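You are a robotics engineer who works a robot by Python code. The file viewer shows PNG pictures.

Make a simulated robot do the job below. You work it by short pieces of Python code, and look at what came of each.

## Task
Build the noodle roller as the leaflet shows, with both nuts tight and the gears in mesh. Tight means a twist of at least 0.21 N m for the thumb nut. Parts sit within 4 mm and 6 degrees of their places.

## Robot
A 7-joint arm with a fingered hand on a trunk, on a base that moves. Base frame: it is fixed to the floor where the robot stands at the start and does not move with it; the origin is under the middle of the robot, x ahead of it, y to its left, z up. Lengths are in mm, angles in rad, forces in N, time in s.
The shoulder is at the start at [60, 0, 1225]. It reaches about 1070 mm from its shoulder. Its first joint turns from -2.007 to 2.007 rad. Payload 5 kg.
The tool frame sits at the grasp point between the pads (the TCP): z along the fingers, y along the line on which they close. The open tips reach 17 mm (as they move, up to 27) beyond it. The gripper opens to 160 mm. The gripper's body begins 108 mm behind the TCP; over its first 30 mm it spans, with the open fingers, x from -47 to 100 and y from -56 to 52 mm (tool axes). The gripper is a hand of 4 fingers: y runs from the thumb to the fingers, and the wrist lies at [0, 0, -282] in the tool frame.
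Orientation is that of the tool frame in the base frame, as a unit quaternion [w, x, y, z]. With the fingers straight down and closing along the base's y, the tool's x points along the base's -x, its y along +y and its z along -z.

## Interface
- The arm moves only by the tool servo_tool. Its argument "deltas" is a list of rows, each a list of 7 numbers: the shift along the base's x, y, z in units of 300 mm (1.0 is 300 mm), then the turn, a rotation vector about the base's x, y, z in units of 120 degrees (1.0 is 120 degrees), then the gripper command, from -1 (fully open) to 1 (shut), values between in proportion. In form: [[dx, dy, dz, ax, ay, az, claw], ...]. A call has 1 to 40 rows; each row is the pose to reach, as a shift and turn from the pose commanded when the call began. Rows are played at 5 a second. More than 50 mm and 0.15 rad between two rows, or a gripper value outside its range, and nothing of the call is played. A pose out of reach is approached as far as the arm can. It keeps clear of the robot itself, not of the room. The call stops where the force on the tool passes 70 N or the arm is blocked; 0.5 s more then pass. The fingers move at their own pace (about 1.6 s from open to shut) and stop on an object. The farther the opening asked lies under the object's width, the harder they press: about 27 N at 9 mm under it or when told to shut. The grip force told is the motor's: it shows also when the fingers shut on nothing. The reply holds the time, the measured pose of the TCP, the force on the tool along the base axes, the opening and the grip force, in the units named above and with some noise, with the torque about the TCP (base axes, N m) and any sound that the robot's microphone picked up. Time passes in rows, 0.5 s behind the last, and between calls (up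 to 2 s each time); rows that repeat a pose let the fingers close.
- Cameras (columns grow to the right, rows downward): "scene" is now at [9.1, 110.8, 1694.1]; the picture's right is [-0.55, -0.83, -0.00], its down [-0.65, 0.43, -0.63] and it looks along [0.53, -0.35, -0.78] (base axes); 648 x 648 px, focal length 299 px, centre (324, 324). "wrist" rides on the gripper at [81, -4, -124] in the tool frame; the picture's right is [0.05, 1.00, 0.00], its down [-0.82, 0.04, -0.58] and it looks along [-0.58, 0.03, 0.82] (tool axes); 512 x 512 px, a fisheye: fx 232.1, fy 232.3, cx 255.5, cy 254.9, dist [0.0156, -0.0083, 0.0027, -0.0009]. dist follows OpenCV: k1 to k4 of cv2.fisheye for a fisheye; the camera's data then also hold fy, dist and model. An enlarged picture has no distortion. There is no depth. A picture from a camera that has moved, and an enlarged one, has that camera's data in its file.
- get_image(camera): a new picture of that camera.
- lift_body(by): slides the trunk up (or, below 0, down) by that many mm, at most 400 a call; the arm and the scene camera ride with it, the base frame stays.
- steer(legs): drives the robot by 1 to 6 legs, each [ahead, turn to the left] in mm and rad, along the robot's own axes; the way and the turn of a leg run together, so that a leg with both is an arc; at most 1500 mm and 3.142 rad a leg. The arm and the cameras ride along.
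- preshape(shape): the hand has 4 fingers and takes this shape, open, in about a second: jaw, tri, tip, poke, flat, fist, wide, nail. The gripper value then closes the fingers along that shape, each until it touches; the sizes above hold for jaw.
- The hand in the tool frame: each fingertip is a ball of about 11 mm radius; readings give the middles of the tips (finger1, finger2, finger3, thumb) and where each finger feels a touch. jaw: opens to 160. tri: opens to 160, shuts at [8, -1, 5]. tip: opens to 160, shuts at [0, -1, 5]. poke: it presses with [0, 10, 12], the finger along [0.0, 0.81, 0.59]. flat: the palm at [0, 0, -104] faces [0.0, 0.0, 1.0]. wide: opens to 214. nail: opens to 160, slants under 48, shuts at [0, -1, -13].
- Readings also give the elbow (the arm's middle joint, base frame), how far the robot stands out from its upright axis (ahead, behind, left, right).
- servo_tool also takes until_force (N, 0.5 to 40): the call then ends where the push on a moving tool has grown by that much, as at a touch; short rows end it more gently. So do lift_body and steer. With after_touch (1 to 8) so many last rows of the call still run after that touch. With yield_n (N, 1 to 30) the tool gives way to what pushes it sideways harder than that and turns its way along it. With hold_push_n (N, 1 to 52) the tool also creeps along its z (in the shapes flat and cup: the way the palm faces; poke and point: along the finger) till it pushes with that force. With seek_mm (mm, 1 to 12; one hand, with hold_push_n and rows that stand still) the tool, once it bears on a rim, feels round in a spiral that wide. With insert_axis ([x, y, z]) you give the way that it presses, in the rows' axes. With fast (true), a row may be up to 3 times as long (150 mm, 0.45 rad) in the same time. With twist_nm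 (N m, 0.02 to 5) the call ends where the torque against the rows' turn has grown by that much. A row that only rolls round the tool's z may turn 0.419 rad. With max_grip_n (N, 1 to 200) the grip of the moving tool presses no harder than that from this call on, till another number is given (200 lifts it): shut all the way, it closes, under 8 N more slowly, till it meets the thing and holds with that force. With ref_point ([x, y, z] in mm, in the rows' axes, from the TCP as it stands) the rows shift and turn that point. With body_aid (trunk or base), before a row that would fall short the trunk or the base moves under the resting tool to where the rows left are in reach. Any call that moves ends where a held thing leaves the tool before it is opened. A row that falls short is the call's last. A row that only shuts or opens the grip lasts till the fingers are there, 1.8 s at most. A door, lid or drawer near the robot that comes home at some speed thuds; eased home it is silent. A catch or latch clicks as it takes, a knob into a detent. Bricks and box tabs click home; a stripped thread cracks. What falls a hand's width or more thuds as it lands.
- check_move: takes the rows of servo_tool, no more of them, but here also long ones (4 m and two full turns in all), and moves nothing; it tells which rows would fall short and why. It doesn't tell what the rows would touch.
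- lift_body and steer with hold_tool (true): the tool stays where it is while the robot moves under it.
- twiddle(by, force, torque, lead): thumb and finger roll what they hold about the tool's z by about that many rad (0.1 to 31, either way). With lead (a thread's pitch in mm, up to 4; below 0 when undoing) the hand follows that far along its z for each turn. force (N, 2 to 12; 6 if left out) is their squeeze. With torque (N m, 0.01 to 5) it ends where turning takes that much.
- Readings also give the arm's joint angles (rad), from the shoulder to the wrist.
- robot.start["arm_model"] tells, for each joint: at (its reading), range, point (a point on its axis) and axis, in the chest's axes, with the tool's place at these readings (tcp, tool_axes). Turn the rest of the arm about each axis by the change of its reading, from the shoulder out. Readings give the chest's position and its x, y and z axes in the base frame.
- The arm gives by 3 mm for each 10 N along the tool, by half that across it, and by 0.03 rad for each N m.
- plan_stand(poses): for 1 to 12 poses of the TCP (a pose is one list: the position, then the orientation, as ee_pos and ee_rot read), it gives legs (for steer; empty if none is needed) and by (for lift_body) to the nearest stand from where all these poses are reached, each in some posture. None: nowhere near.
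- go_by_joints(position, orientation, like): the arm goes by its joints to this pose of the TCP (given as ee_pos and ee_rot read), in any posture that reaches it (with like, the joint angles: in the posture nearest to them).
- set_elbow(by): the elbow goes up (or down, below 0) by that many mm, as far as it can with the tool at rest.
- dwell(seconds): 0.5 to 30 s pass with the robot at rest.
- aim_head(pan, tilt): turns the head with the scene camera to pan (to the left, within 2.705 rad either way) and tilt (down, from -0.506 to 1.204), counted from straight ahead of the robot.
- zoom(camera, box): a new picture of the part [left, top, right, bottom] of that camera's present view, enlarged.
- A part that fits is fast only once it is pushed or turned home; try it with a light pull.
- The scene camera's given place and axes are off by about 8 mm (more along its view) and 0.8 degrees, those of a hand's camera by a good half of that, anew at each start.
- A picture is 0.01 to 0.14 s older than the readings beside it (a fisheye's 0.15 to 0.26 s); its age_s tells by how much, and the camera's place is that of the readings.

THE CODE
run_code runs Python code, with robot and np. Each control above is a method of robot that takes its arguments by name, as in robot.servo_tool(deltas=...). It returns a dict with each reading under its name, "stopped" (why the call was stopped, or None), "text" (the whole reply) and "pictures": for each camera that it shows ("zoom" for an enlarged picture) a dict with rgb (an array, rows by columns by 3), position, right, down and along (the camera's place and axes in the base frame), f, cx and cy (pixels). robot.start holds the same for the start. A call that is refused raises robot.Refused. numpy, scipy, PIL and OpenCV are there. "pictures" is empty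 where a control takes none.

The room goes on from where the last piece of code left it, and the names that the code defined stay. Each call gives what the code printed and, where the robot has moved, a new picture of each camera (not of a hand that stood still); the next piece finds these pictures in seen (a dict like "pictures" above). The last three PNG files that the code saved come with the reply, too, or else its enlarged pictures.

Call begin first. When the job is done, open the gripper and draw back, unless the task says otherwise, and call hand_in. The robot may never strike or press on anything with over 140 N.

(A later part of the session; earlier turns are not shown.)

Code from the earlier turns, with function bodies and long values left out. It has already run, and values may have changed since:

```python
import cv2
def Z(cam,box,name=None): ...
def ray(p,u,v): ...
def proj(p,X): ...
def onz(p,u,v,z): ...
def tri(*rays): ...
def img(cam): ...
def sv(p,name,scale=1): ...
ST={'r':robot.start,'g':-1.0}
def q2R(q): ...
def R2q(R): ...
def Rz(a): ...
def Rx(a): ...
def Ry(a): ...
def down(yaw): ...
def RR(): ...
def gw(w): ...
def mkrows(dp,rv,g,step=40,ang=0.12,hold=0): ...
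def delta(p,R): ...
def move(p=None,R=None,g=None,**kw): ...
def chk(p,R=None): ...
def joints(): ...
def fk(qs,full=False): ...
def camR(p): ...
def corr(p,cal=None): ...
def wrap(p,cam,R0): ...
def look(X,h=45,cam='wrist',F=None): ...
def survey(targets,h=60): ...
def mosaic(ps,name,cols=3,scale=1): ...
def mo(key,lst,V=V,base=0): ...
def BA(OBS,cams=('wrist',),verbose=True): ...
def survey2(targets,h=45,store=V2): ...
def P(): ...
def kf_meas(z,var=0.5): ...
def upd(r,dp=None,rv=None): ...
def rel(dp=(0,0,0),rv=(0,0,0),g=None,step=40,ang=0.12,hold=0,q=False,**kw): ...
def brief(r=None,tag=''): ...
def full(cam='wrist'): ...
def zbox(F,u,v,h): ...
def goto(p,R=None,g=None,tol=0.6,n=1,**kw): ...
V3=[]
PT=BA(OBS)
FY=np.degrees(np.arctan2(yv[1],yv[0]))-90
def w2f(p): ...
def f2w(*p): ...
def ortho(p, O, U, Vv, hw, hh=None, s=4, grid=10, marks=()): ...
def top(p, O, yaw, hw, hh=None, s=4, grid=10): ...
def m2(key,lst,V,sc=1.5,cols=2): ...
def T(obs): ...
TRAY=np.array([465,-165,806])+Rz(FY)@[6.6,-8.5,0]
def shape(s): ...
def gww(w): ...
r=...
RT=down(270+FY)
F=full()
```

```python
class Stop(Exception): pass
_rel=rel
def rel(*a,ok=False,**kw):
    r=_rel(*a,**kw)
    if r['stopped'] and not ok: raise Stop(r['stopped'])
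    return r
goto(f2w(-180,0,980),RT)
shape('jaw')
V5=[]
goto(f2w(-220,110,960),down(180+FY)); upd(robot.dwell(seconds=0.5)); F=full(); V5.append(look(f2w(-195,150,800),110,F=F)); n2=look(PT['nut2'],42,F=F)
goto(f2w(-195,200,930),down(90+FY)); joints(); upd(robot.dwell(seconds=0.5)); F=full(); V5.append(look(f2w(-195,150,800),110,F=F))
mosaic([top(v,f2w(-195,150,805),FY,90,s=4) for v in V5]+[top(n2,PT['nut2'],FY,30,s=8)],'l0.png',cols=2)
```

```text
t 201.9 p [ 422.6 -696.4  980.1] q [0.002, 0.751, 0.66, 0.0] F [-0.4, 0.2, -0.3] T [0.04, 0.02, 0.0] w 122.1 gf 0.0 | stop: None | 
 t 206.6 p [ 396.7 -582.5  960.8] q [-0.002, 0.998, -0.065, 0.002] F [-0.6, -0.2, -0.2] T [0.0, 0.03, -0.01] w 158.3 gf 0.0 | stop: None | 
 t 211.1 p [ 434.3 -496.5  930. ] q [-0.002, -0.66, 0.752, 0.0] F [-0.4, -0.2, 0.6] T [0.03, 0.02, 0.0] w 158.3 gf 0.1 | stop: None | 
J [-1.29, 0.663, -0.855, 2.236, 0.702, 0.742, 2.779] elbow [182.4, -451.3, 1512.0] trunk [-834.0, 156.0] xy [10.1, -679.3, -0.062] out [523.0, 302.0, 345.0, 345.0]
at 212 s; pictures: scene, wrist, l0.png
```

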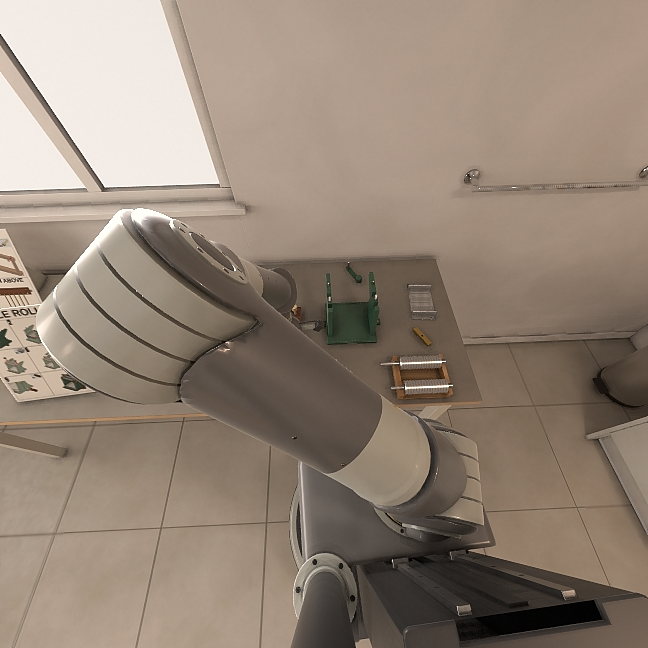

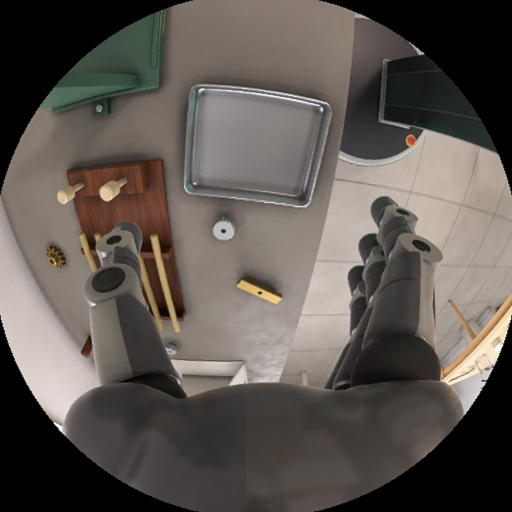

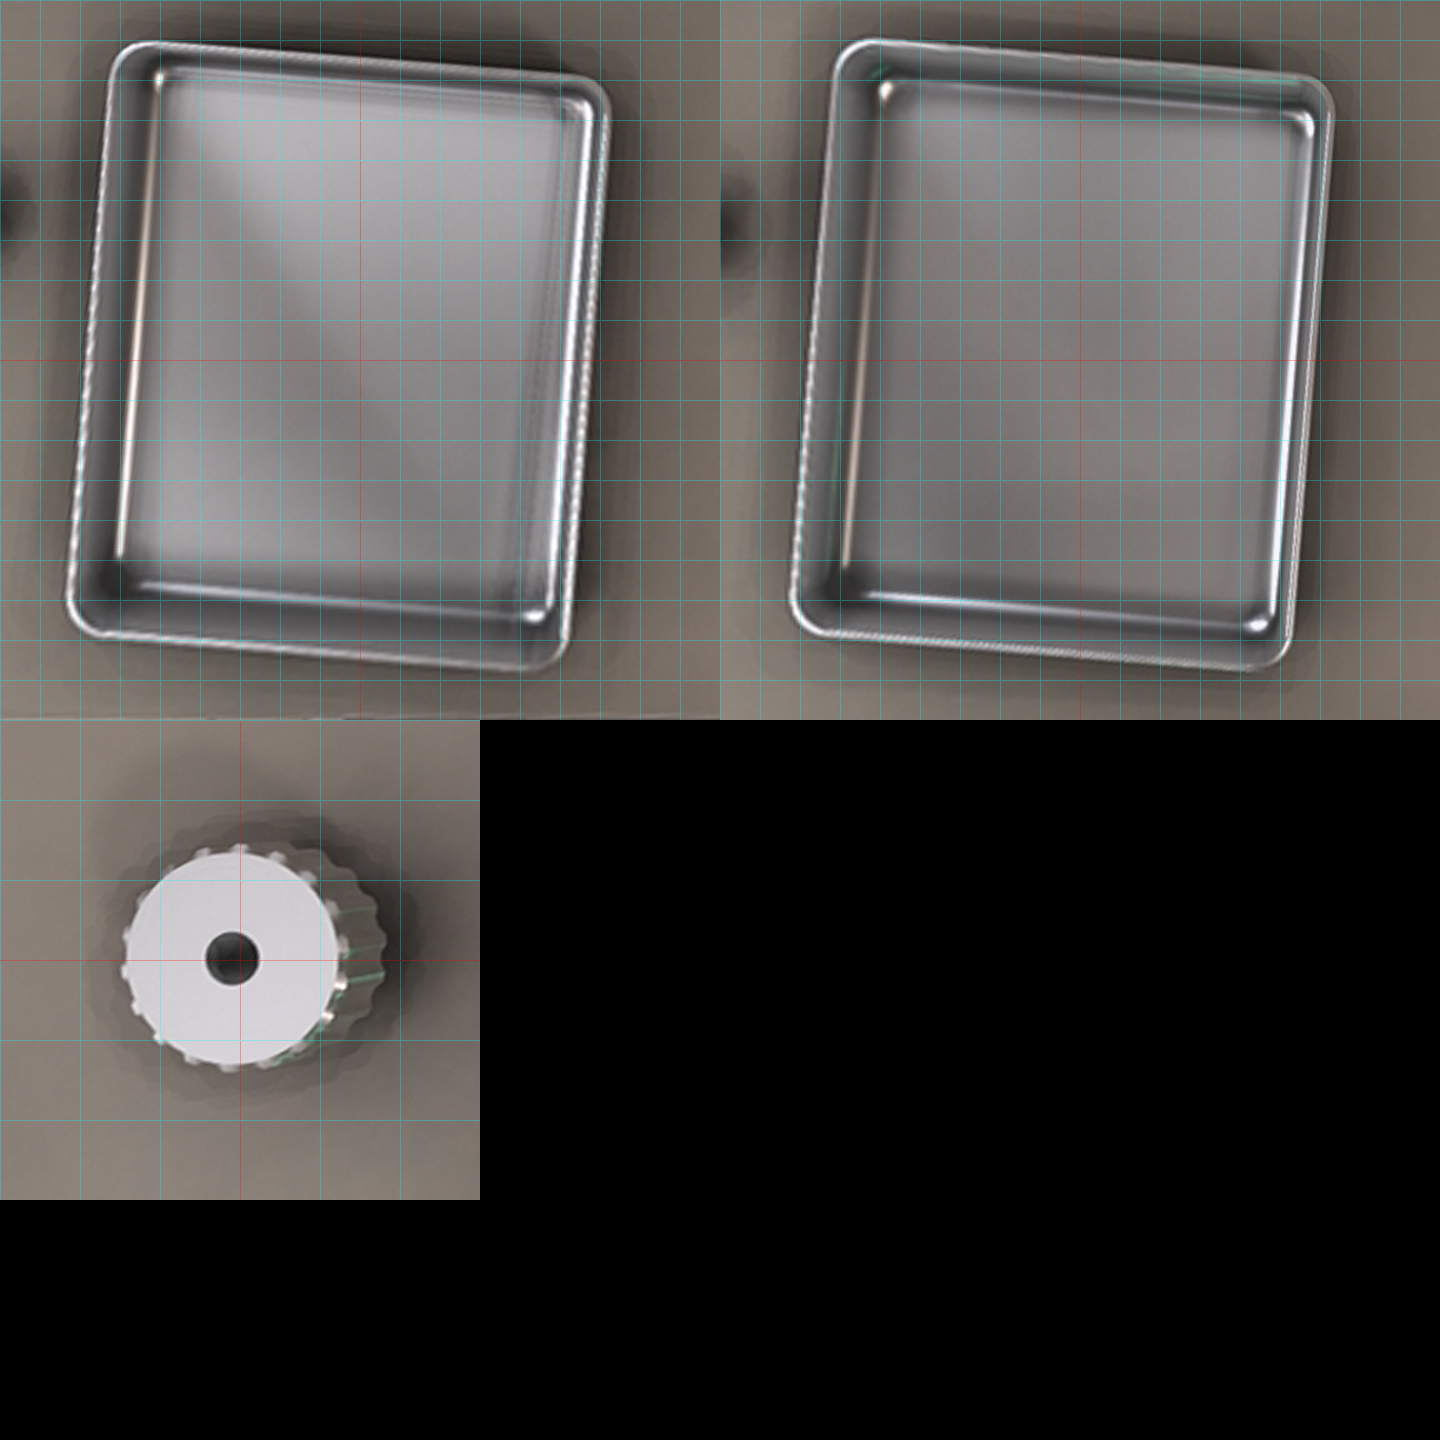

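```python
r=upd(robot.lift_body(by=-110,hold_tool=True)); brief(); joints()
upd(robot.set_elbow(by=60)); joints()
R1=down(90+FY-4.8)
fw=f2w(-267.5,160.9,798)
chk(fw+[0,0,60],R1)
goto(fw+[0,0,60],R1,g=gw(40)); joints()
upd(robot.dwell(seconds=0.5)); F=full()
sv(top(look(fw,70,F=F),[*fw[:2],805],FY-4.8,70,s=5),'l0.png')
```

```text
t 213.8 p [ 434.9 -496.   931.7] q [-0.001, -0.66, 0.752, 0.0] F [-0.1, 1.1, -0.1] T [0.0, -0.01, -0.01] w 158.3 gf 0.1 | stop: None | 
J [-1.534, 0.468, -1.147, 2.203, 0.333, 0.967, 2.953] elbow [122.5, -498.4, 1453.7] trunk [-724.0, 266.0] xy [10.1, -679.3, -0.062] out [523.0, 302.0, 345.0, 345.0]
J [-1.534, 0.468, -1.147, 2.203, 0.335, 0.967, 2.953] elbow [122.5, -498.4, 1453.7] trunk [-724.0, 266.0] xy [10.1, -679.3, -0.062] out [523.0, 302.0, 345.0, 345.0]
chk every row is in reach
fingertips at the last pose, as now bent (base frame): [[261.0, -536.0, 851.0], [268.0, -507.0, 851.0], [275.0, -477.0, 851.0], [447.0, -546.0, 853.0]]
 t 216.5 p [ 356.7 -525.6  858.5] q [-0.002, -0.625, 0.78, 0.001] F [0.9, 0.3, 0.8] T [0.0, -0.02, -0.02] w 43.0 gf 0.5 | stop: None | 
J [-1.651, 0.569, -1.196, 2.471, 0.73, 0.785, 2.796] elbow [102.6, -463.0, 1435.4] trunk [-724.0, 266.0] xy [10.1, -679.3, -0.062] out [426.0, 302.0, 345.0, 345.0]
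at 217 s; pictures: scene, wrist, l0.png
```

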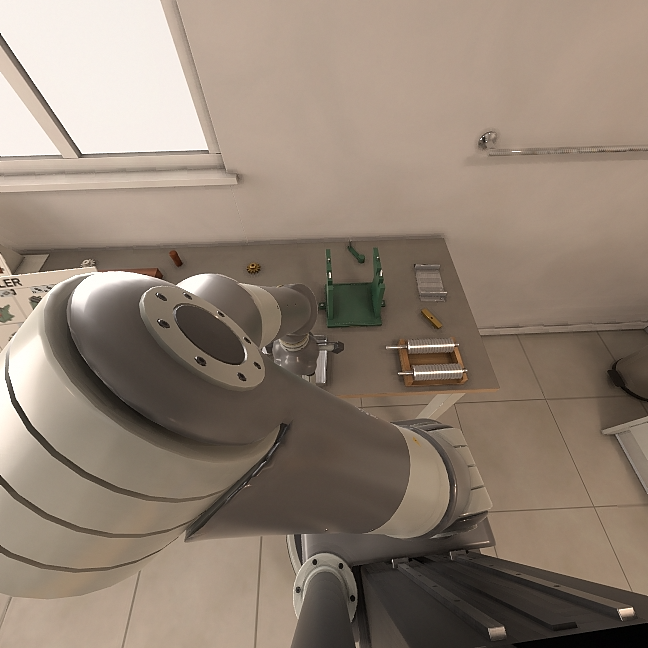

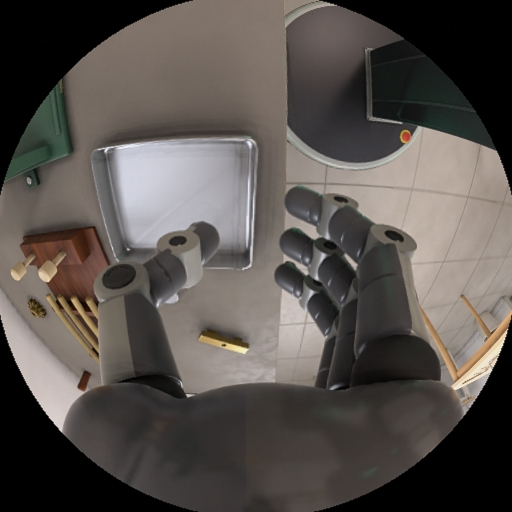

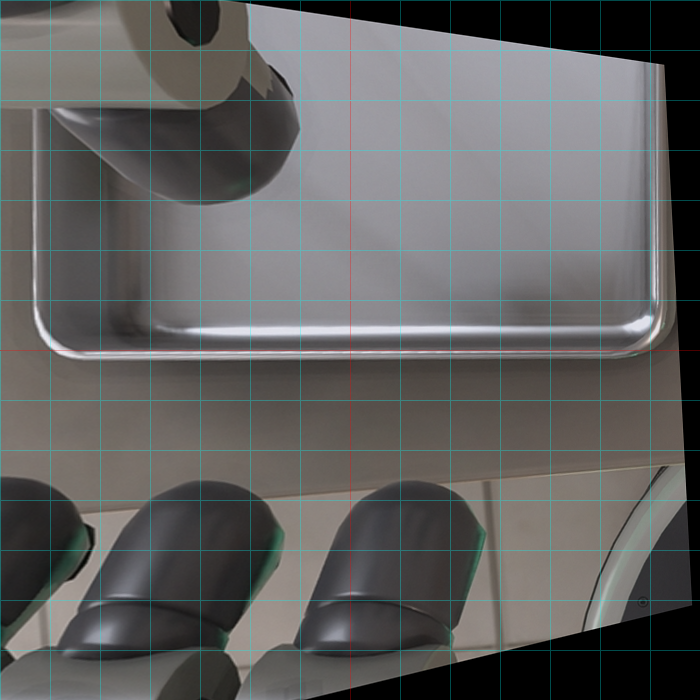

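```python
fw=fw+Rz(FY-4.8)@[-1.8,0.8,0]; fw[2]=799.5
goto(fw,R1,until_force=5)
r=rel(g=gw(12),hold=1); r=rel(g=1,hold=5,max_grip_n=200); print(r['fingertips'])
for i in range(3):
    r=rel((0,0,8),step=4,hold=3)
print(r['fingertips'])
```

```text
t 220.2 p [ 353.8 -525.3  803.1] q [-0.001, -0.625, 0.78, 0.0] F [-0.8, -0.4, 2.2] T [0.0, -0.06, 0.01] w 39.9 gf 0.0 | stop: stopped in row 3: the force on the tool changed by as much as was asked; the commanded pose now lies on the row's line, as far along as the tool got | touch: [-, -, -, [-1.3, -36.1, 18.9]] ; stopped in row 3: the force on the tool changed by as much as was asked; the commanded pose now lies on the row's line, as far along as the tool got
Traceback (most recent call last):
  File "code26", line 3, in <module>
    goto(fw,R1,until_force=5)
    ~~~~^^^^^^^^^^^^^^^^^^^^^
  File "code16", line 58, in goto
    r=move(p,R,g,q=True,hold=1,**kw)
  File "code7", line 46, in move
    dp,rv=delta(p,R); return rel(dp,rv,g,**kw)
                             ~~~^^^^^^^^^^^^^^
  File "code24", line 6, in rel
    if r['stopped'] and not ok: raise Stop(r['stopped'])
                                ^^^^^^^^^^^^^^^^^^^^^^^^
Stop: stopped in row 3: the force on the tool changed by as much as was asked; the commanded pose now lies on the row's line, as far along as the tool got
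at 220 s; pictures: scene, wrist
```

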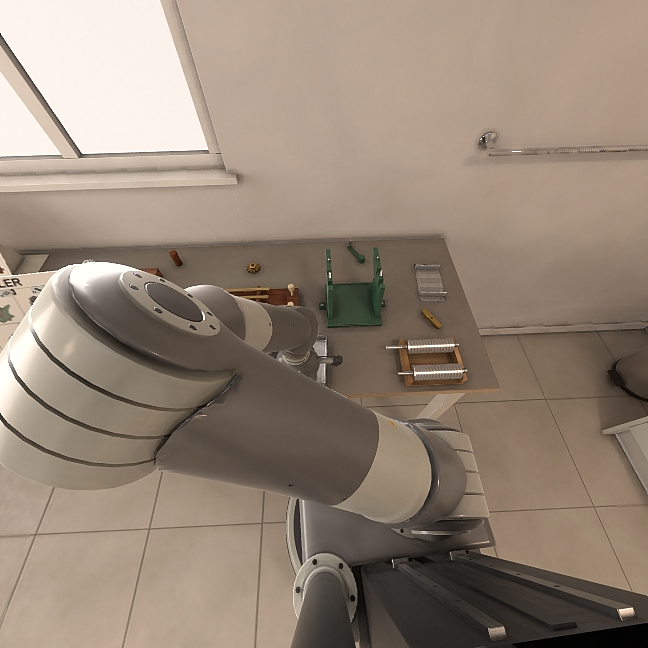

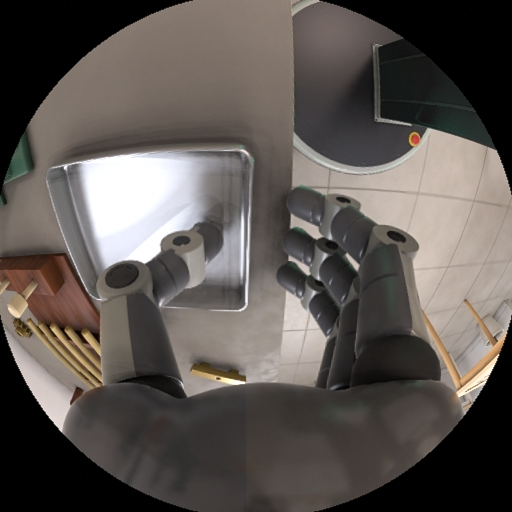

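```python
rel((0,0,1.2),hold=1)
r=rel(g=gw(12),hold=1); r=rel(g=1,hold=5,max_grip_n=200); print(r['fingertips'])
for i in range(3):
    r=rel((0,0,7),step=4,hold=3)
print(r['fingertips'])
```

```text
t 220.8 p [ 353.7 -525.2  803.8] q [0.0, -0.624, 0.781, 0.001] F [-1.2, 0.0, 3.8] T [-0.03, -0.09, 0.0] w 39.5 gf 0.0 | stop: None | touch: [-, -, -, [-1.0, -36.1, 19.2]]
 t 222.5 p [ 353.7 -525.6  803.8] q [-0.001, -0.626, 0.78, 0.0] F [-1.4, -0.3, 3.3] T [-0.01, -0.06, -0.01] w 11.4 gf 0.1 | stop: None | mean force: [0.06, -0.08, 2.06] ; touch: [-, -, -, [-0.2, -21.8, 19.0]]
 t 224.1 p [ 353.6 -525.5  803.3] q [-0.001, -0.625, 0.78, 0.002] F [-0.6, 0.7, -1.5] T [0.05, 0.02, 0.01] w 0.4 gf 26.5 | stop: None | mean force: [-0.22, 0.01, 2.22] ; touch: [[29.6, 2.8, 6.4], [0.4, 3.2, 5.4], [-29.7, 2.7, 5.9], [0.1, -0.7, 4.3]]
[[30.1, 11.0, 6.2], [0.5, 11.3, 5.8], [-29.9, 10.9, 5.9], [-0.4, -8.3, 3.0]]
 t 225.2 p [ 353.6 -525.6  810.2] q [-0.003, -0.625, 0.781, 0.002] F [0.5, -0.1, -2.2] T [0.02, 0.15, 0.01] w 0.5 gf 27.0 | stop: None | mean force: [-0.22, -0.05, -1.7] ; touch: [[29.8, 3.3, 6.6], [0.2, 2.9, 5.5], [-30.4, 3.0, 5.7], [0.3, -0.1, 3.1]]
 t 226.3 p [ 353.3 -525.5  817. ] q [-0.001, -0.624, 0.781, 0.0] F [0.2, -0.1, -1.7] T [0.04, 0.11, -0.01] w 0.5 gf 26.5 | stop: None | mean force: [0.08, -0.28, -1.41] ; touch: [[30.4, 1.7, 5.5], [0.0, 2.9, 6.0], [-30.8, 2.8, 5.8], [-0.2, 0.3, 2.2]]
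 t 227.4 p [ 353.6 -525.4  823.9] q [-0.001, -0.624, 0.781, 0.0] F [0.3, -0.1, -1.9] T [0.03, 0.13, -0.02] w 0.9 gf 26.8 | stop: None | mean force: [0.01, -0.01, -1.73] ; touch: [[29.8, 2.7, 6.6], [-0.3, 3.4, 5.3], [-30.5, 3.0, 5.8], [0.6, -0.6, 2.9]]
[[30.1, 11.0, 6.2], [0.5, 11.3, 5.8], [-29.9, 10.9, 5.9], [-0.4, -8.3, 3.0]]
at 227 s; pictures: scene, wrist
```

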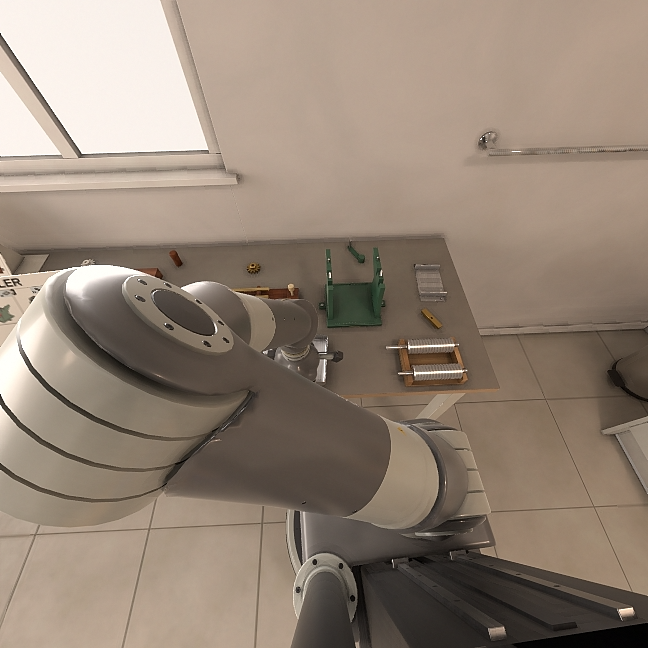

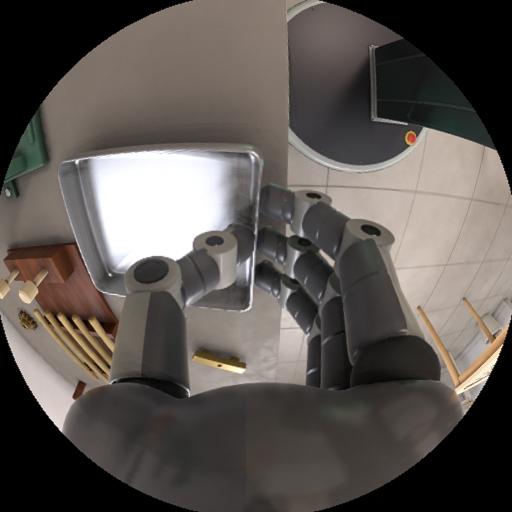

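```python
def draw(p,polys,name=None,scale=2,cols=None):
    p=corr(p); im=cv2.resize(p['rgb'],None,fx=scale,fy=scale,interpolation=cv2.INTER_CUBIC).copy()
    cs=cols or [(255,0,0),(0,255,0),(0,120,255),(255,255,0),(255,0,255),(0,255,255)]
    for i,pl in enumerate(polys):
        uv=(proj(p,np.atleast_2d(pl))+0.5)*scale-0.5
        if len(uv)==1: cv2.drawMarker(im,tuple(int(round(x)) for x in uv[0]),cs[i%len(cs)],cv2.MARKER_CROSS,14,1)
        else: cv2.polylines(im,[np.round(uv*8).astype(np.int32)],False,cs[i%len(cs)],1,cv2.LINE_AA,3)
    if name: sv(im,name)
    return im
def rrect(a,b,r,n=6):
    pts=[]
    for k,(sx,sy) in enumerate([(1,1),(-1,1),(-1,-1),(1,-1)]):
        for t in np.linspace(0,np.pi/2,n): pts.append([sx*(a-r)+r*np.cos(t+k*np.pi/2),sy*(b-r)+r*np.sin(t+k*np.pi/2),0])
    pts=np.array(pts+[pts[0]]); out=[]
    for i in range(len(pts)-1):
        m=max(1,int(np.linalg.norm(pts[i+1]-pts[i])/8)); out+=[pts[i]+(pts[i+1]-pts[i])*j/m for j in range(m)]
    return np.array(out+[pts[0]])
F=full(); pz=zbox(F,160,225,110)
rim=rrect(74,62,9)
def trayrim(th):
    return (Rz(FY-4.8)@Ry(th)@(rim+[74,0,0]).T).T+P()+Rz(FY-4.8)@[-1.5,0,1.7]
draw(pz,[trayrim(t) for t in [0,3,6]],'l0.png')
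```

```text
at 227 s; pictures: l0.png
```

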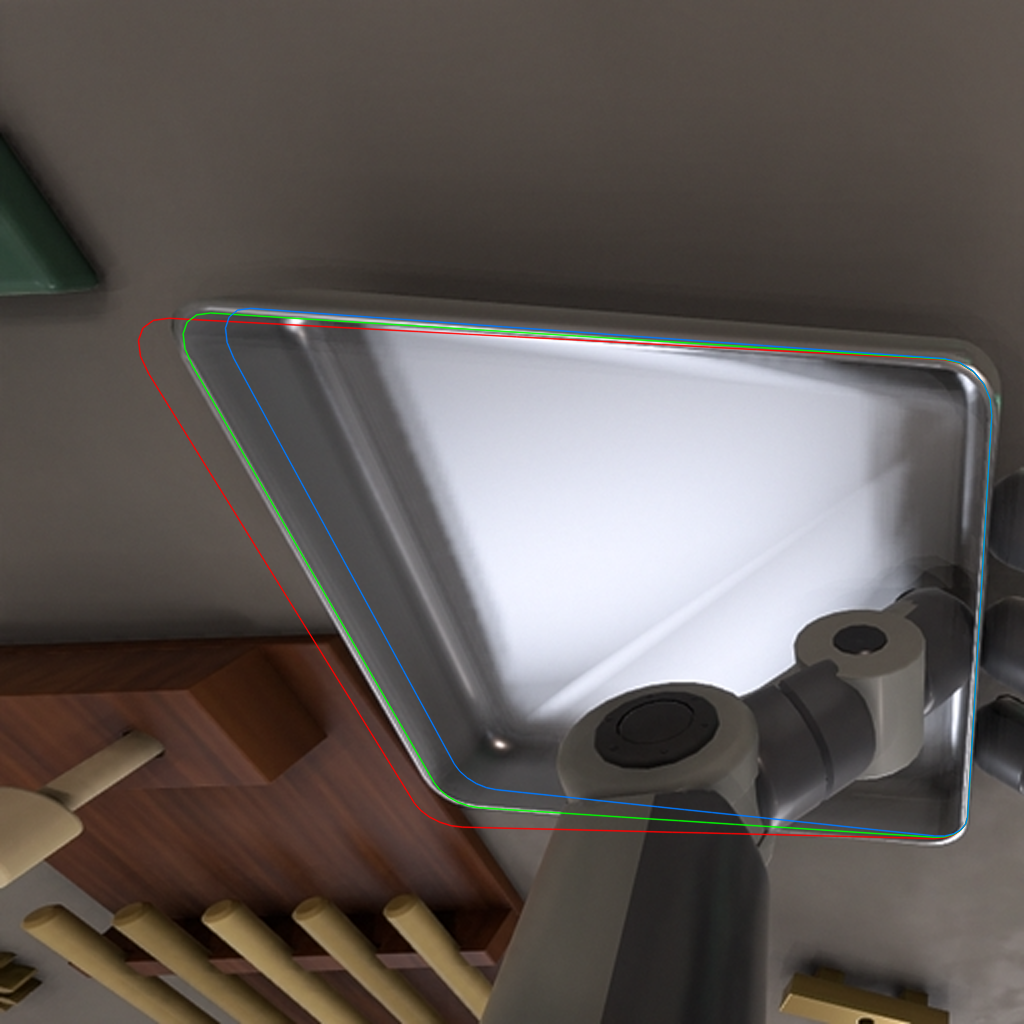

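```python
X,e=T(mo('frame',[(355,851),(1502,489)])+mo('R',[(25,472)],V3)); print(X,w2f(X),e)
for lst in [[(211,264),(779,264),(1323,292),(303,845),(809,879)],[(350,298),(843,397),(1276,431),(174,921),(649,853)]]:
    X,e=T(mo('roll',lst)); print(X,w2f(X),e)
```

```text
[ 412.976 -776.952  815.056] [-179.022  -80.934  815.056] [0.9, 0.7, 0.3]
[ 388.136 -979.053  818.459] [-177.241 -284.548  818.459] [0.2, 0.0, 0.6, 1.1, 0.4]
[ 308.89  -968.732  817.896] [-257.155 -284.671  817.896] [0.4, 0.3, 1.3, 1.4, 0.2]
at 227 s; pictures: none, as the robot has not moved
```

```python
R2=Rz(FY)@Ry(-2.7)@Rz(-FY)@down(90+FY)
goto(f2w(-262,150,826),R2,step=10,ang=0.04,n=0)
goto(f2w(-258,0,826),R2,step=12,until_force=4)
goto(f2w(-215,0,826),R2,step=10,until_force=4); joints()
upd(robot.dwell(seconds=0.5)); F=full(); pz=zbox(F,150,225,130)
def trayrim2(th=0): return (Rz(FY)@Ry(th)@(rim+[74,0,0]).T).T+P()+Rz(FY)@[-1.5,0,1.7]
def seg(a,b,n=12): return np.linspace(f2w(a),f2w(b),n)
draw(pz,[trayrim2(),seg((-64,66.3,790),(60,66.3,790)),seg((-64,-66.3,790),(60,-66.3,790)),seg((-84,-84,790),(-84,84,790))],'l0.png')
```

```text
t 228.3 p [ 361.1 -536.6  825.9] q [0.014, -0.66, 0.751, -0.016] F [0.7, -0.2, -1.7] T [0.04, 0.14, 0.01] w 0.6 gf 27.5 | stop: None | touch: [[30.2, 3.7, 5.1], [-0.6, 2.9, 6.0], [-29.4, 2.5, 5.8], [0.2, 0.2, 3.0]]
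 t 231.1 p [ 359.  -579.2  826. ] q [0.014, -0.66, 0.751, -0.016] F [0.9, -0.6, -2.4] T [0.0, 0.13, 0.0] w 0.6 gf 27.3 | stop: None | touch: [[30.3, 4.7, 7.8], [0.6, 2.3, 5.9], [-29.7, 2.7, 5.9], [0.4, 0.5, 2.2]] ; out of reach, approached as far as the arm can: row 1 (row 1: joint 4 at its end (1 is at the shoulder); short by 8.0 mm and 0.0 rad)
 t 237.0 p [ 387.6 -691.6  825.7] q [0.016, -0.659, 0.752, -0.019] F [-0.4, 0.1, -1.6] T [0.04, 0.13, 0.01] w 0.6 gf 27.2 | stop: None | touch: [[31.3, 3.8, 6.9], [0.0, 2.8, 5.3], [-30.4, 1.9, 6.2], [-0.2, 0.4, 2.0]]
J [-0.998, 0.546, -1.012, 2.539, 0.969, 0.585, 2.077] elbow [227.8, -524.7, 1434.6] trunk [-724.0, 266.0] xy [10.1, -679.3, -0.062] out [448.0, 302.0, 345.0, 345.0]
at 237 s; pictures: scene, wrist, l0.png
```

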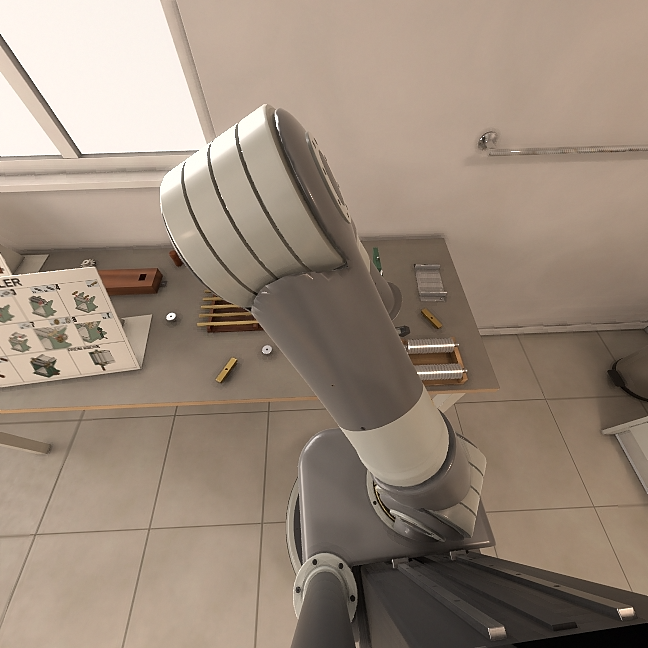

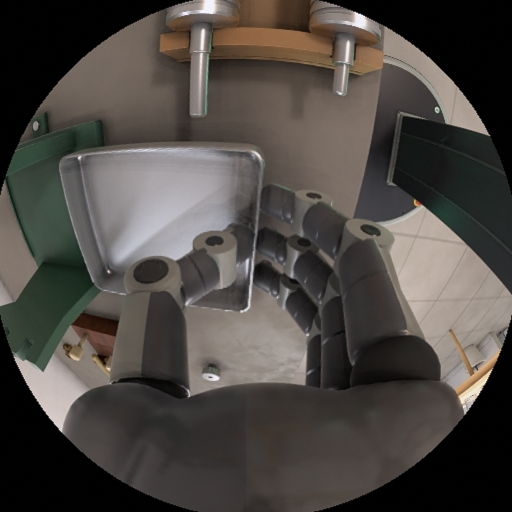

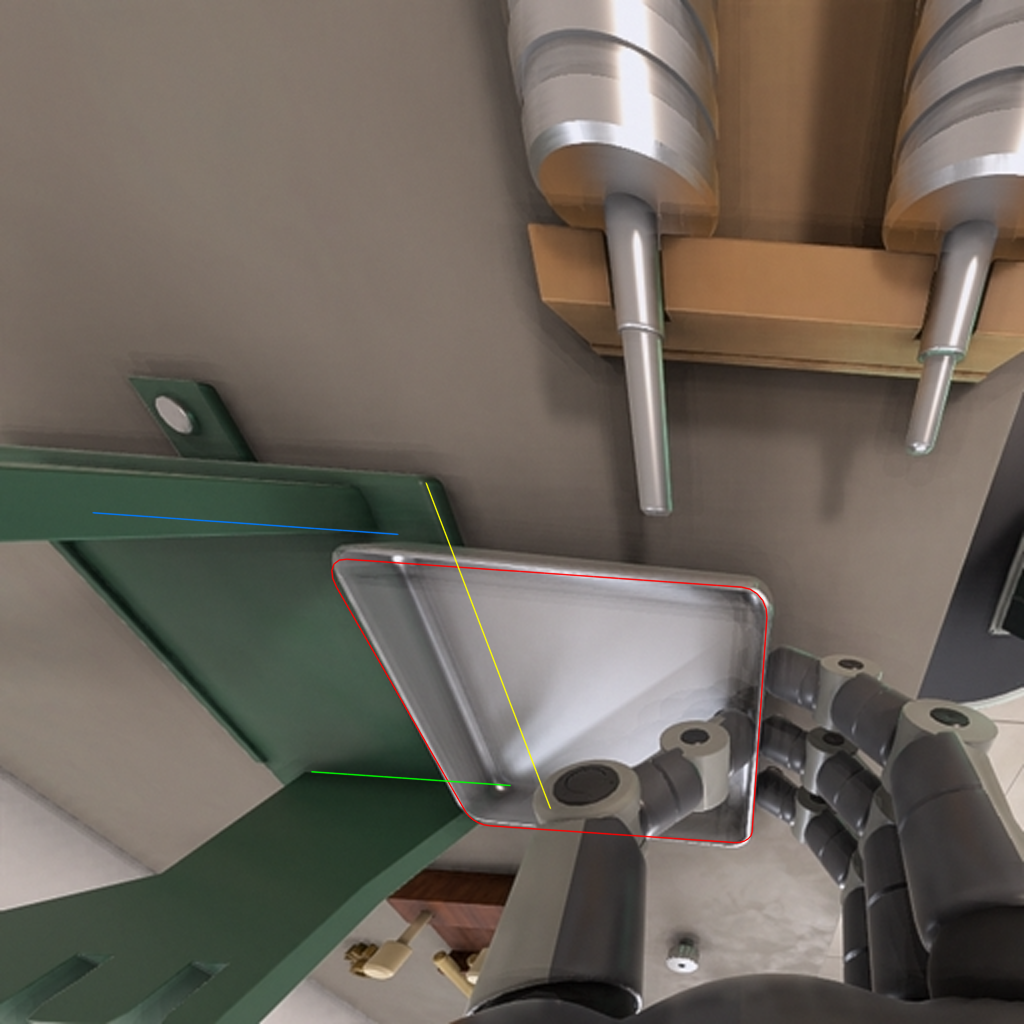

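```python
def rel(*a,ok=False,**kw):
    r=_rel(*a,**kw)
    if 'out of reach' in r['text']: brief(r); raise Stop('out of reach')
    if r['stopped'] and not ok: raise Stop(r['stopped'])
    return r
goto(f2w(-72.5,0,825),R2,step=8,until_force=3)
r=rel((0,0,-14),step=1.5,until_force=3,ok=True)
upd(robot.dwell(seconds=1)); brief(); print(w2f(P()))
F=full(); pz=zbox(F,165,225,120)
draw(pz,[trayrim2(),seg((-64,66.3,790),(60,66.3,790)),seg((-75,-66.3,790),(-75,66.3,790)),seg((-84,-84,790),(-84,84,790))],'l0.png')
```

```text
t 244.2 p [ 528.9 -710.7  825.4] q [0.016, -0.66, 0.751, -0.019] F [-0.3, -0.4, -1.5] T [0.02, 0.15, 0.06] w 0.0 gf 26.9 | stop: None | touch: [[31.8, 2.8, 7.2], [-0.5, 2.6, 6.4], [-29.7, 2.0, 5.6], [-0.1, -0.9, 3.1]]
 t 246.9 p [ 528.9 -711.2  815.4] q [0.016, -0.66, 0.75, -0.02] F [0.6, 0.7, -1.7] T [-0.02, 0.07, 0.07] w 0.0 gf 27.2 | stop: stopped in row 10: the force on the tool changed by as much as was asked; the commanded pose now lies on the row's line, as far along as the tool got | touch: [[30.9, 3.5, 5.9], [0.0, 2.9, 6.3], [-30.0, 2.5, 6.0], [-0.1, -0.9, 2.7]] ; stopped in row 10: the force on the tool changed by as much as was asked; the commanded pose now lies on the row's line, as far along as the tool got
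 t 247.9 p [ 529.  -711.1  815.5] q [0.016, -0.66, 0.75, -0.02] F [0.2, 1.3, -0.5] T [0.0, 0.01, 0.05] w 0.0 gf 26.9 | stop: None | mean force: [-0.01, 0.51, -1.24] ; touch: [[30.9, 3.3, 5.9], [0.3, 2.8, 6.0], [-29.9, 1.8, 6.4], [-0.1, -0.7, 3.0]]
[-72.599  -0.485 815.5  ]
at 248 s; pictures: scene, wrist, l0.png
```

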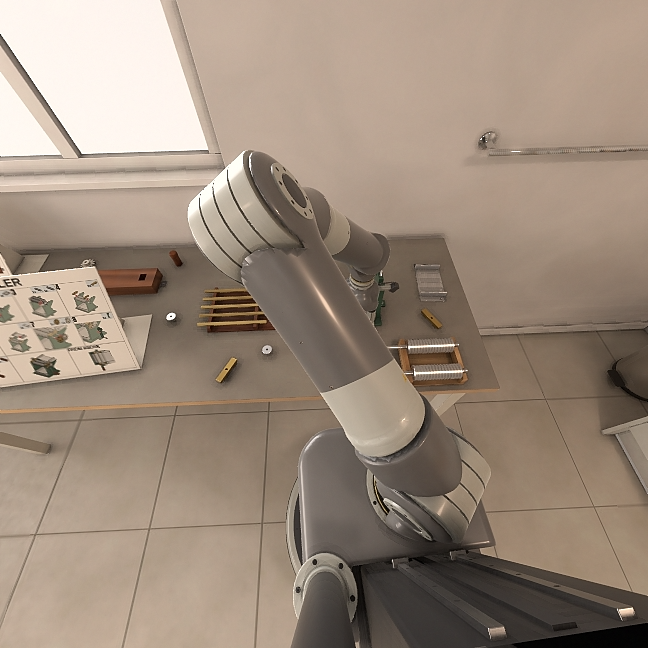

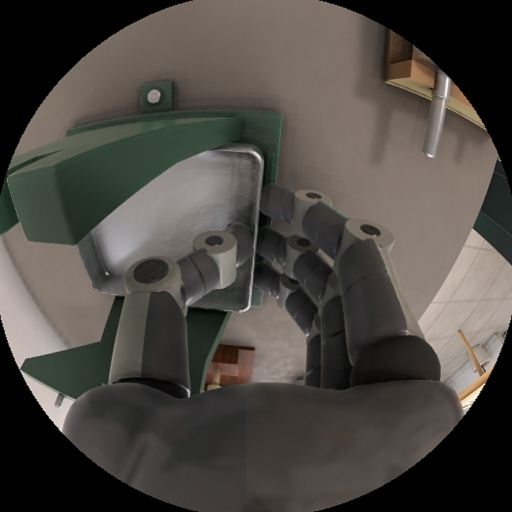

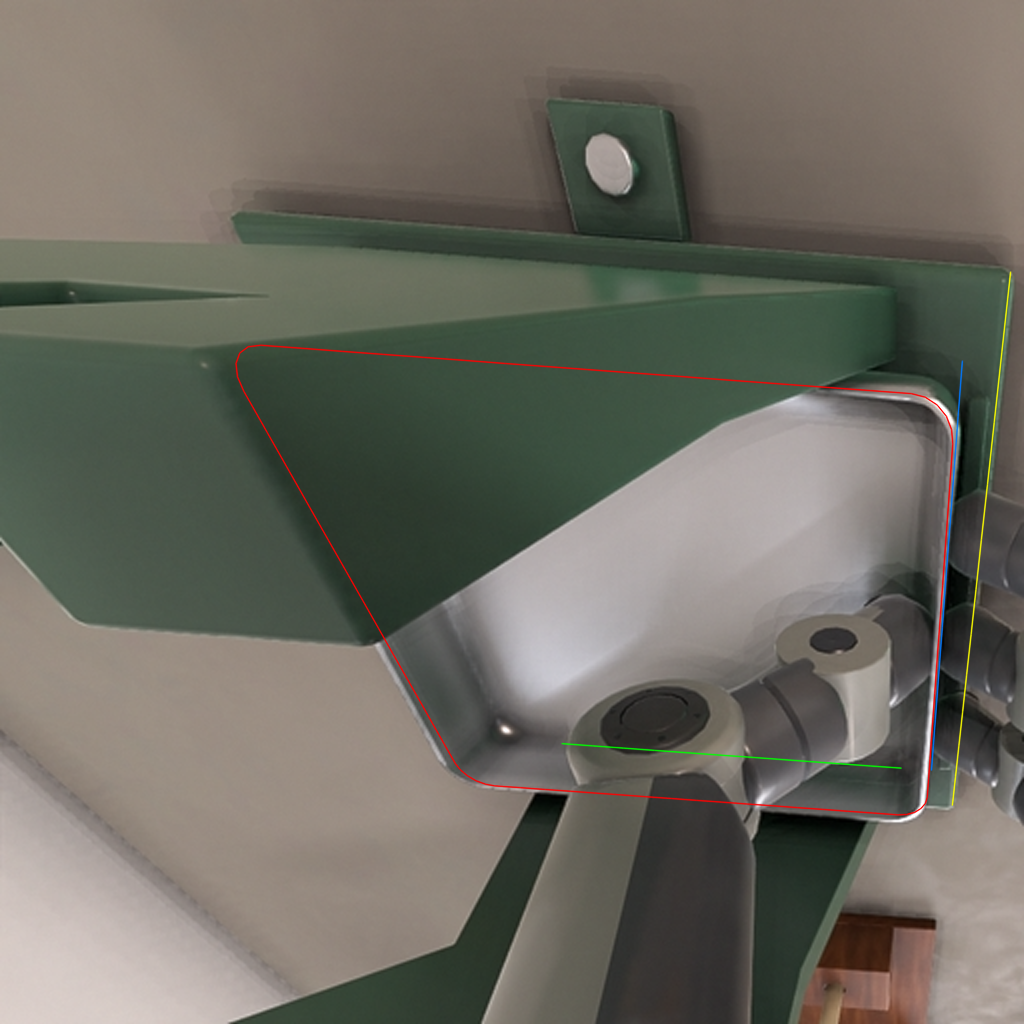

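```python
r=rel((0,0,-3),step=0.7,until_force=3,ok=True)
r=rel(g=gw(24),hold=3)
rel((0,0,40),step=10,until_force=4)
goto(f2w(-110,0,1000),down(90+FY),step=25,until_force=5)
goto(f2w(-110,0,1000),down(180+FY),g=-1)
upd(robot.dwell(seconds=0.5)); F=full(); a=look(f2w(0,0,810),110,F=F)
goto(f2w(-30,0,1000),down(180+FY))
upd(robot.dwell(seconds=0.5)); F=full(); b=look(f2w(0,0,810),110,F=F)
mosaic([top(v,f2w(0,0,815),FY,95,s=4) for v in [a,b]],'l0.png',cols=2)
```

```text
t 249.2 p [ 529.2 -710.7  815.6] q [0.016, -0.66, 0.75, -0.02] F [0.0, 0.6, -0.6] T [-0.08, 0.1, 0.06] w 0.0 gf 27.1 | stop: stopped in row 4: the force on the tool changed by as much as was asked; the commanded pose now lies on the row's line, as far along as the tool got | touch: [[30.9, 3.1, 6.7], [-0.1, 2.7, 6.2], [-29.7, 2.3, 5.7], [0.2, -1.5, 2.5]] ; stopped in row 4: the force on the tool changed by as much as was asked; the commanded pose now lies on the row's line, as far along as the tool got
 t 250.9 p [ 529.3 -710.5  815. ] q [0.013, -0.66, 0.751, -0.016] F [-0.4, 0.9, 0.5] T [0.02, 0.03, -0.03] w 25.2 gf 0.1 | stop: None | mean force: [-0.18, 0.18, -0.04]
 t 252.9 p [ 528.8 -710.5  854. ] q [0.013, -0.66, 0.751, -0.016] F [0.0, -0.2, -0.9] T [-0.01, -0.03, 0.03] w 25.2 gf 0.0 | stop: None | 
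 t 260.0 p [ 492.2 -706.3 1000.7] q [0.001, -0.659, 0.752, 0.0] F [0.4, 0.0, 0.5] T [0.03, 0.0, 0.01] w 25.2 gf 0.1 | stop: None | 
 t 263.6 p [ 492.1 -706.  1000.5] q [-0.003, 0.998, -0.067, 0.001] F [-0.4, -0.2, -0.9] T [0.0, 0.01, -0.02] w 160.1 gf 0.1 | stop: None | 
 t 265.5 p [ 571.2 -715.7 1000.2] q [0.001, 0.998, -0.068, 0.0] F [0.7, 0.7, 0.6] T [0.0, 0.02, 0.01] w 160.1 gf 0.0 | stop: None |
at 266 s; pictures: scene, wrist, l0.png
```

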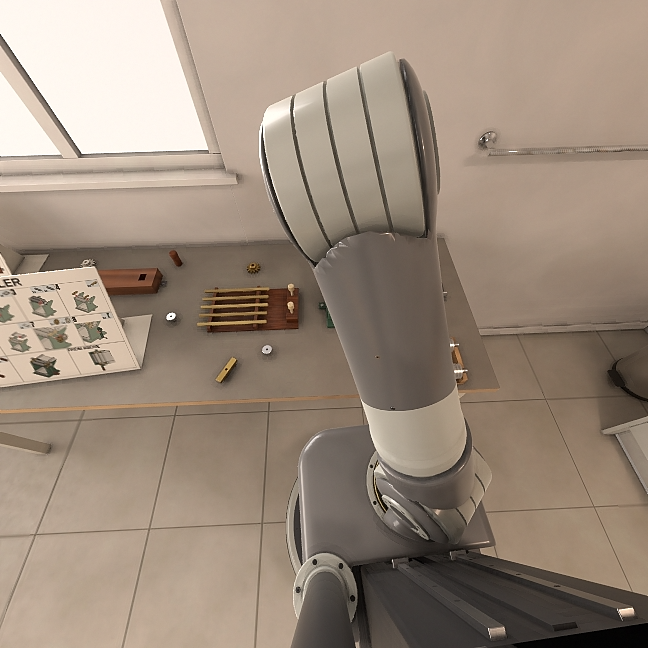

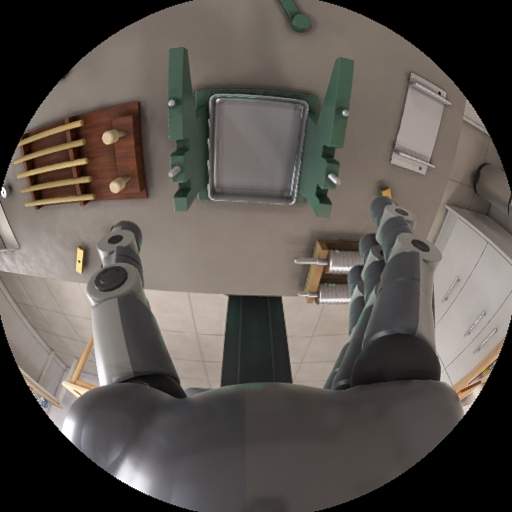

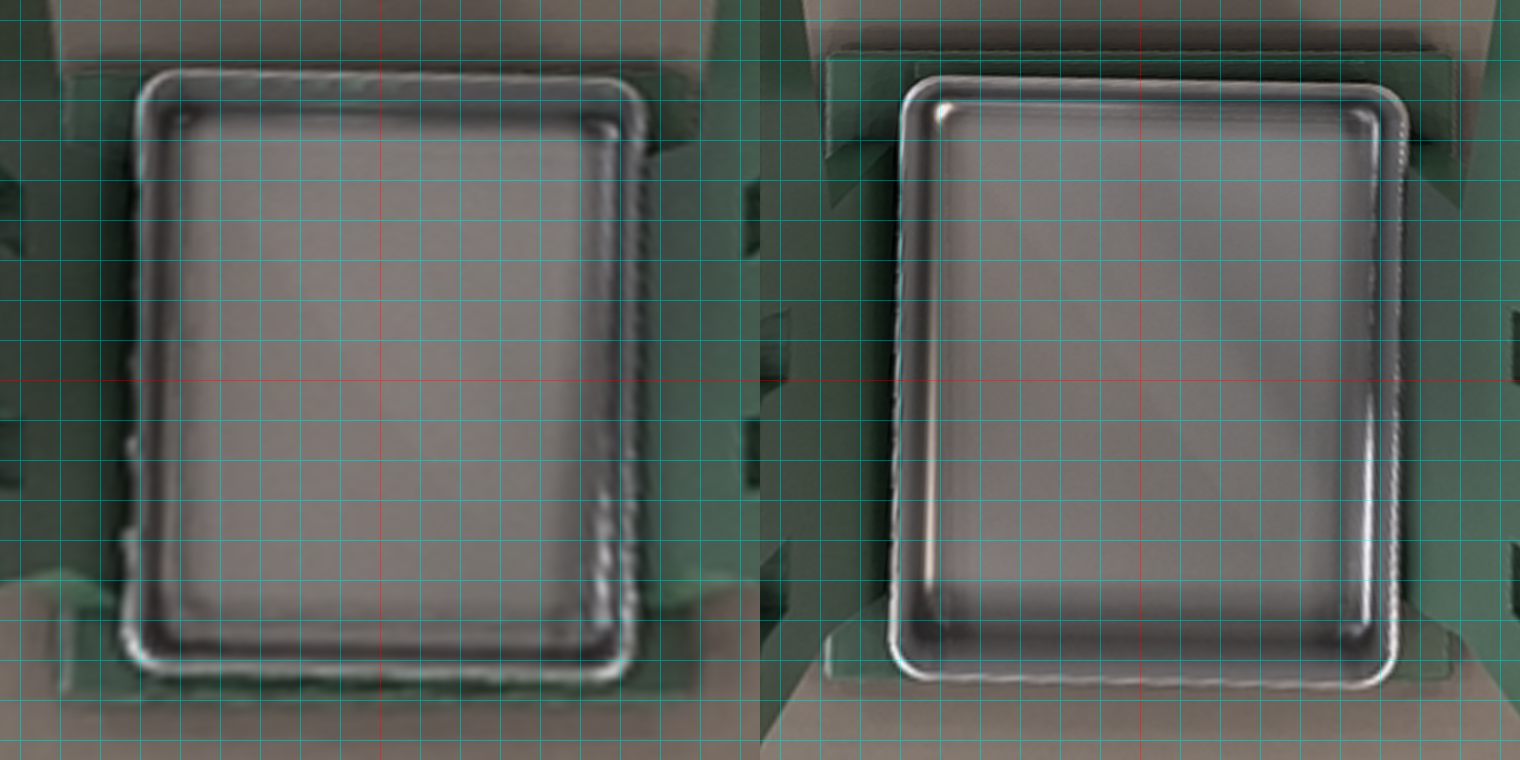

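```python
V6=[]
def shot(X,h,cam='wrist'):
    upd(robot.dwell(seconds=0.5)); return look(X,h,cam)
RA=Rz(FY)@Ry(-50)@Rz(-FY)@down(180+FY)
goto(f2w(-110,0,1000),down(180+FY))
chk(f2w(-110,0,880),Rz(FY)@Ry(-25)@Rz(-FY)@down(180+FY))
goto(f2w(-130,0,940),Rz(FY)@Ry(-25)@Rz(-FY)@down(180+FY)); joints()
V6.append(shot(f2w(-30,0,810),100))
goto(f2w(-110,0,1000),down(180+FY))
goto(f2w(60,0,1030),down(180+FY))
V6.append(shot(f2w(30,0,810),75))
polys=lambda z:[(Rz(FY-1.3)@rim.T).T+f2w(0.3,-2.2,z)]
mosaic([draw(v,polys(815)+polys(819)+[seg((-84,-84,790),(-84,84,790)),seg((84,-84,790),(84,84,790))],scale=1.5) for v in V6],'l0.png',cols=2)
```

```text
t 267.8 p [ 491.9 -705.1 1000. ] q [0.001, 0.998, -0.067, 0.003] F [-0.6, -0.3, 0.9] T [0.03, -0.01, 0.01] w 160.1 gf 0.2 | stop: None | 
chk every row is in reach
fingertips at the last pose, as now bent (base frame): [[507.0, -798.0, 887.0], [480.0, -796.0, 875.0], [453.0, -791.0, 862.0], [503.0, -613.0, 877.0]]
 t 270.0 p [ 472.  -703.4  940.3] q [0.015, 0.975, -0.064, 0.214] F [1.0, -0.2, 0.0] T [0.02, 0.0, -0.01] w 160.1 gf 0.0 | stop: None | 
J [-1.091, -0.009, -1.038, 2.562, -0.401, 0.19, 1.977] elbow [106.6, -686.8, 1504.9] trunk [-724.0, 266.0] xy [10.1, -679.3, -0.062] out [504.0, 302.0, 345.0, 345.0]
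 t 272.7 p [ 492.2 -704.5 1000. ] q [0.003, 0.998, -0.067, -0.001] F [0.1, -0.2, -0.6] T [-0.01, 0.0, 0.01] w 160.1 gf 0.2 | stop: None | 
 t 274.7 p [ 661.4 -728.5 1029.7] q [-0.001, 0.998, -0.064, 0.0] F [-0.2, -0.2, 0.0] T [0.01, 0.04, 0.01] w 160.1 gf 0.1 | stop: None |
at 275 s; pictures: scene, wrist, l0.png
```

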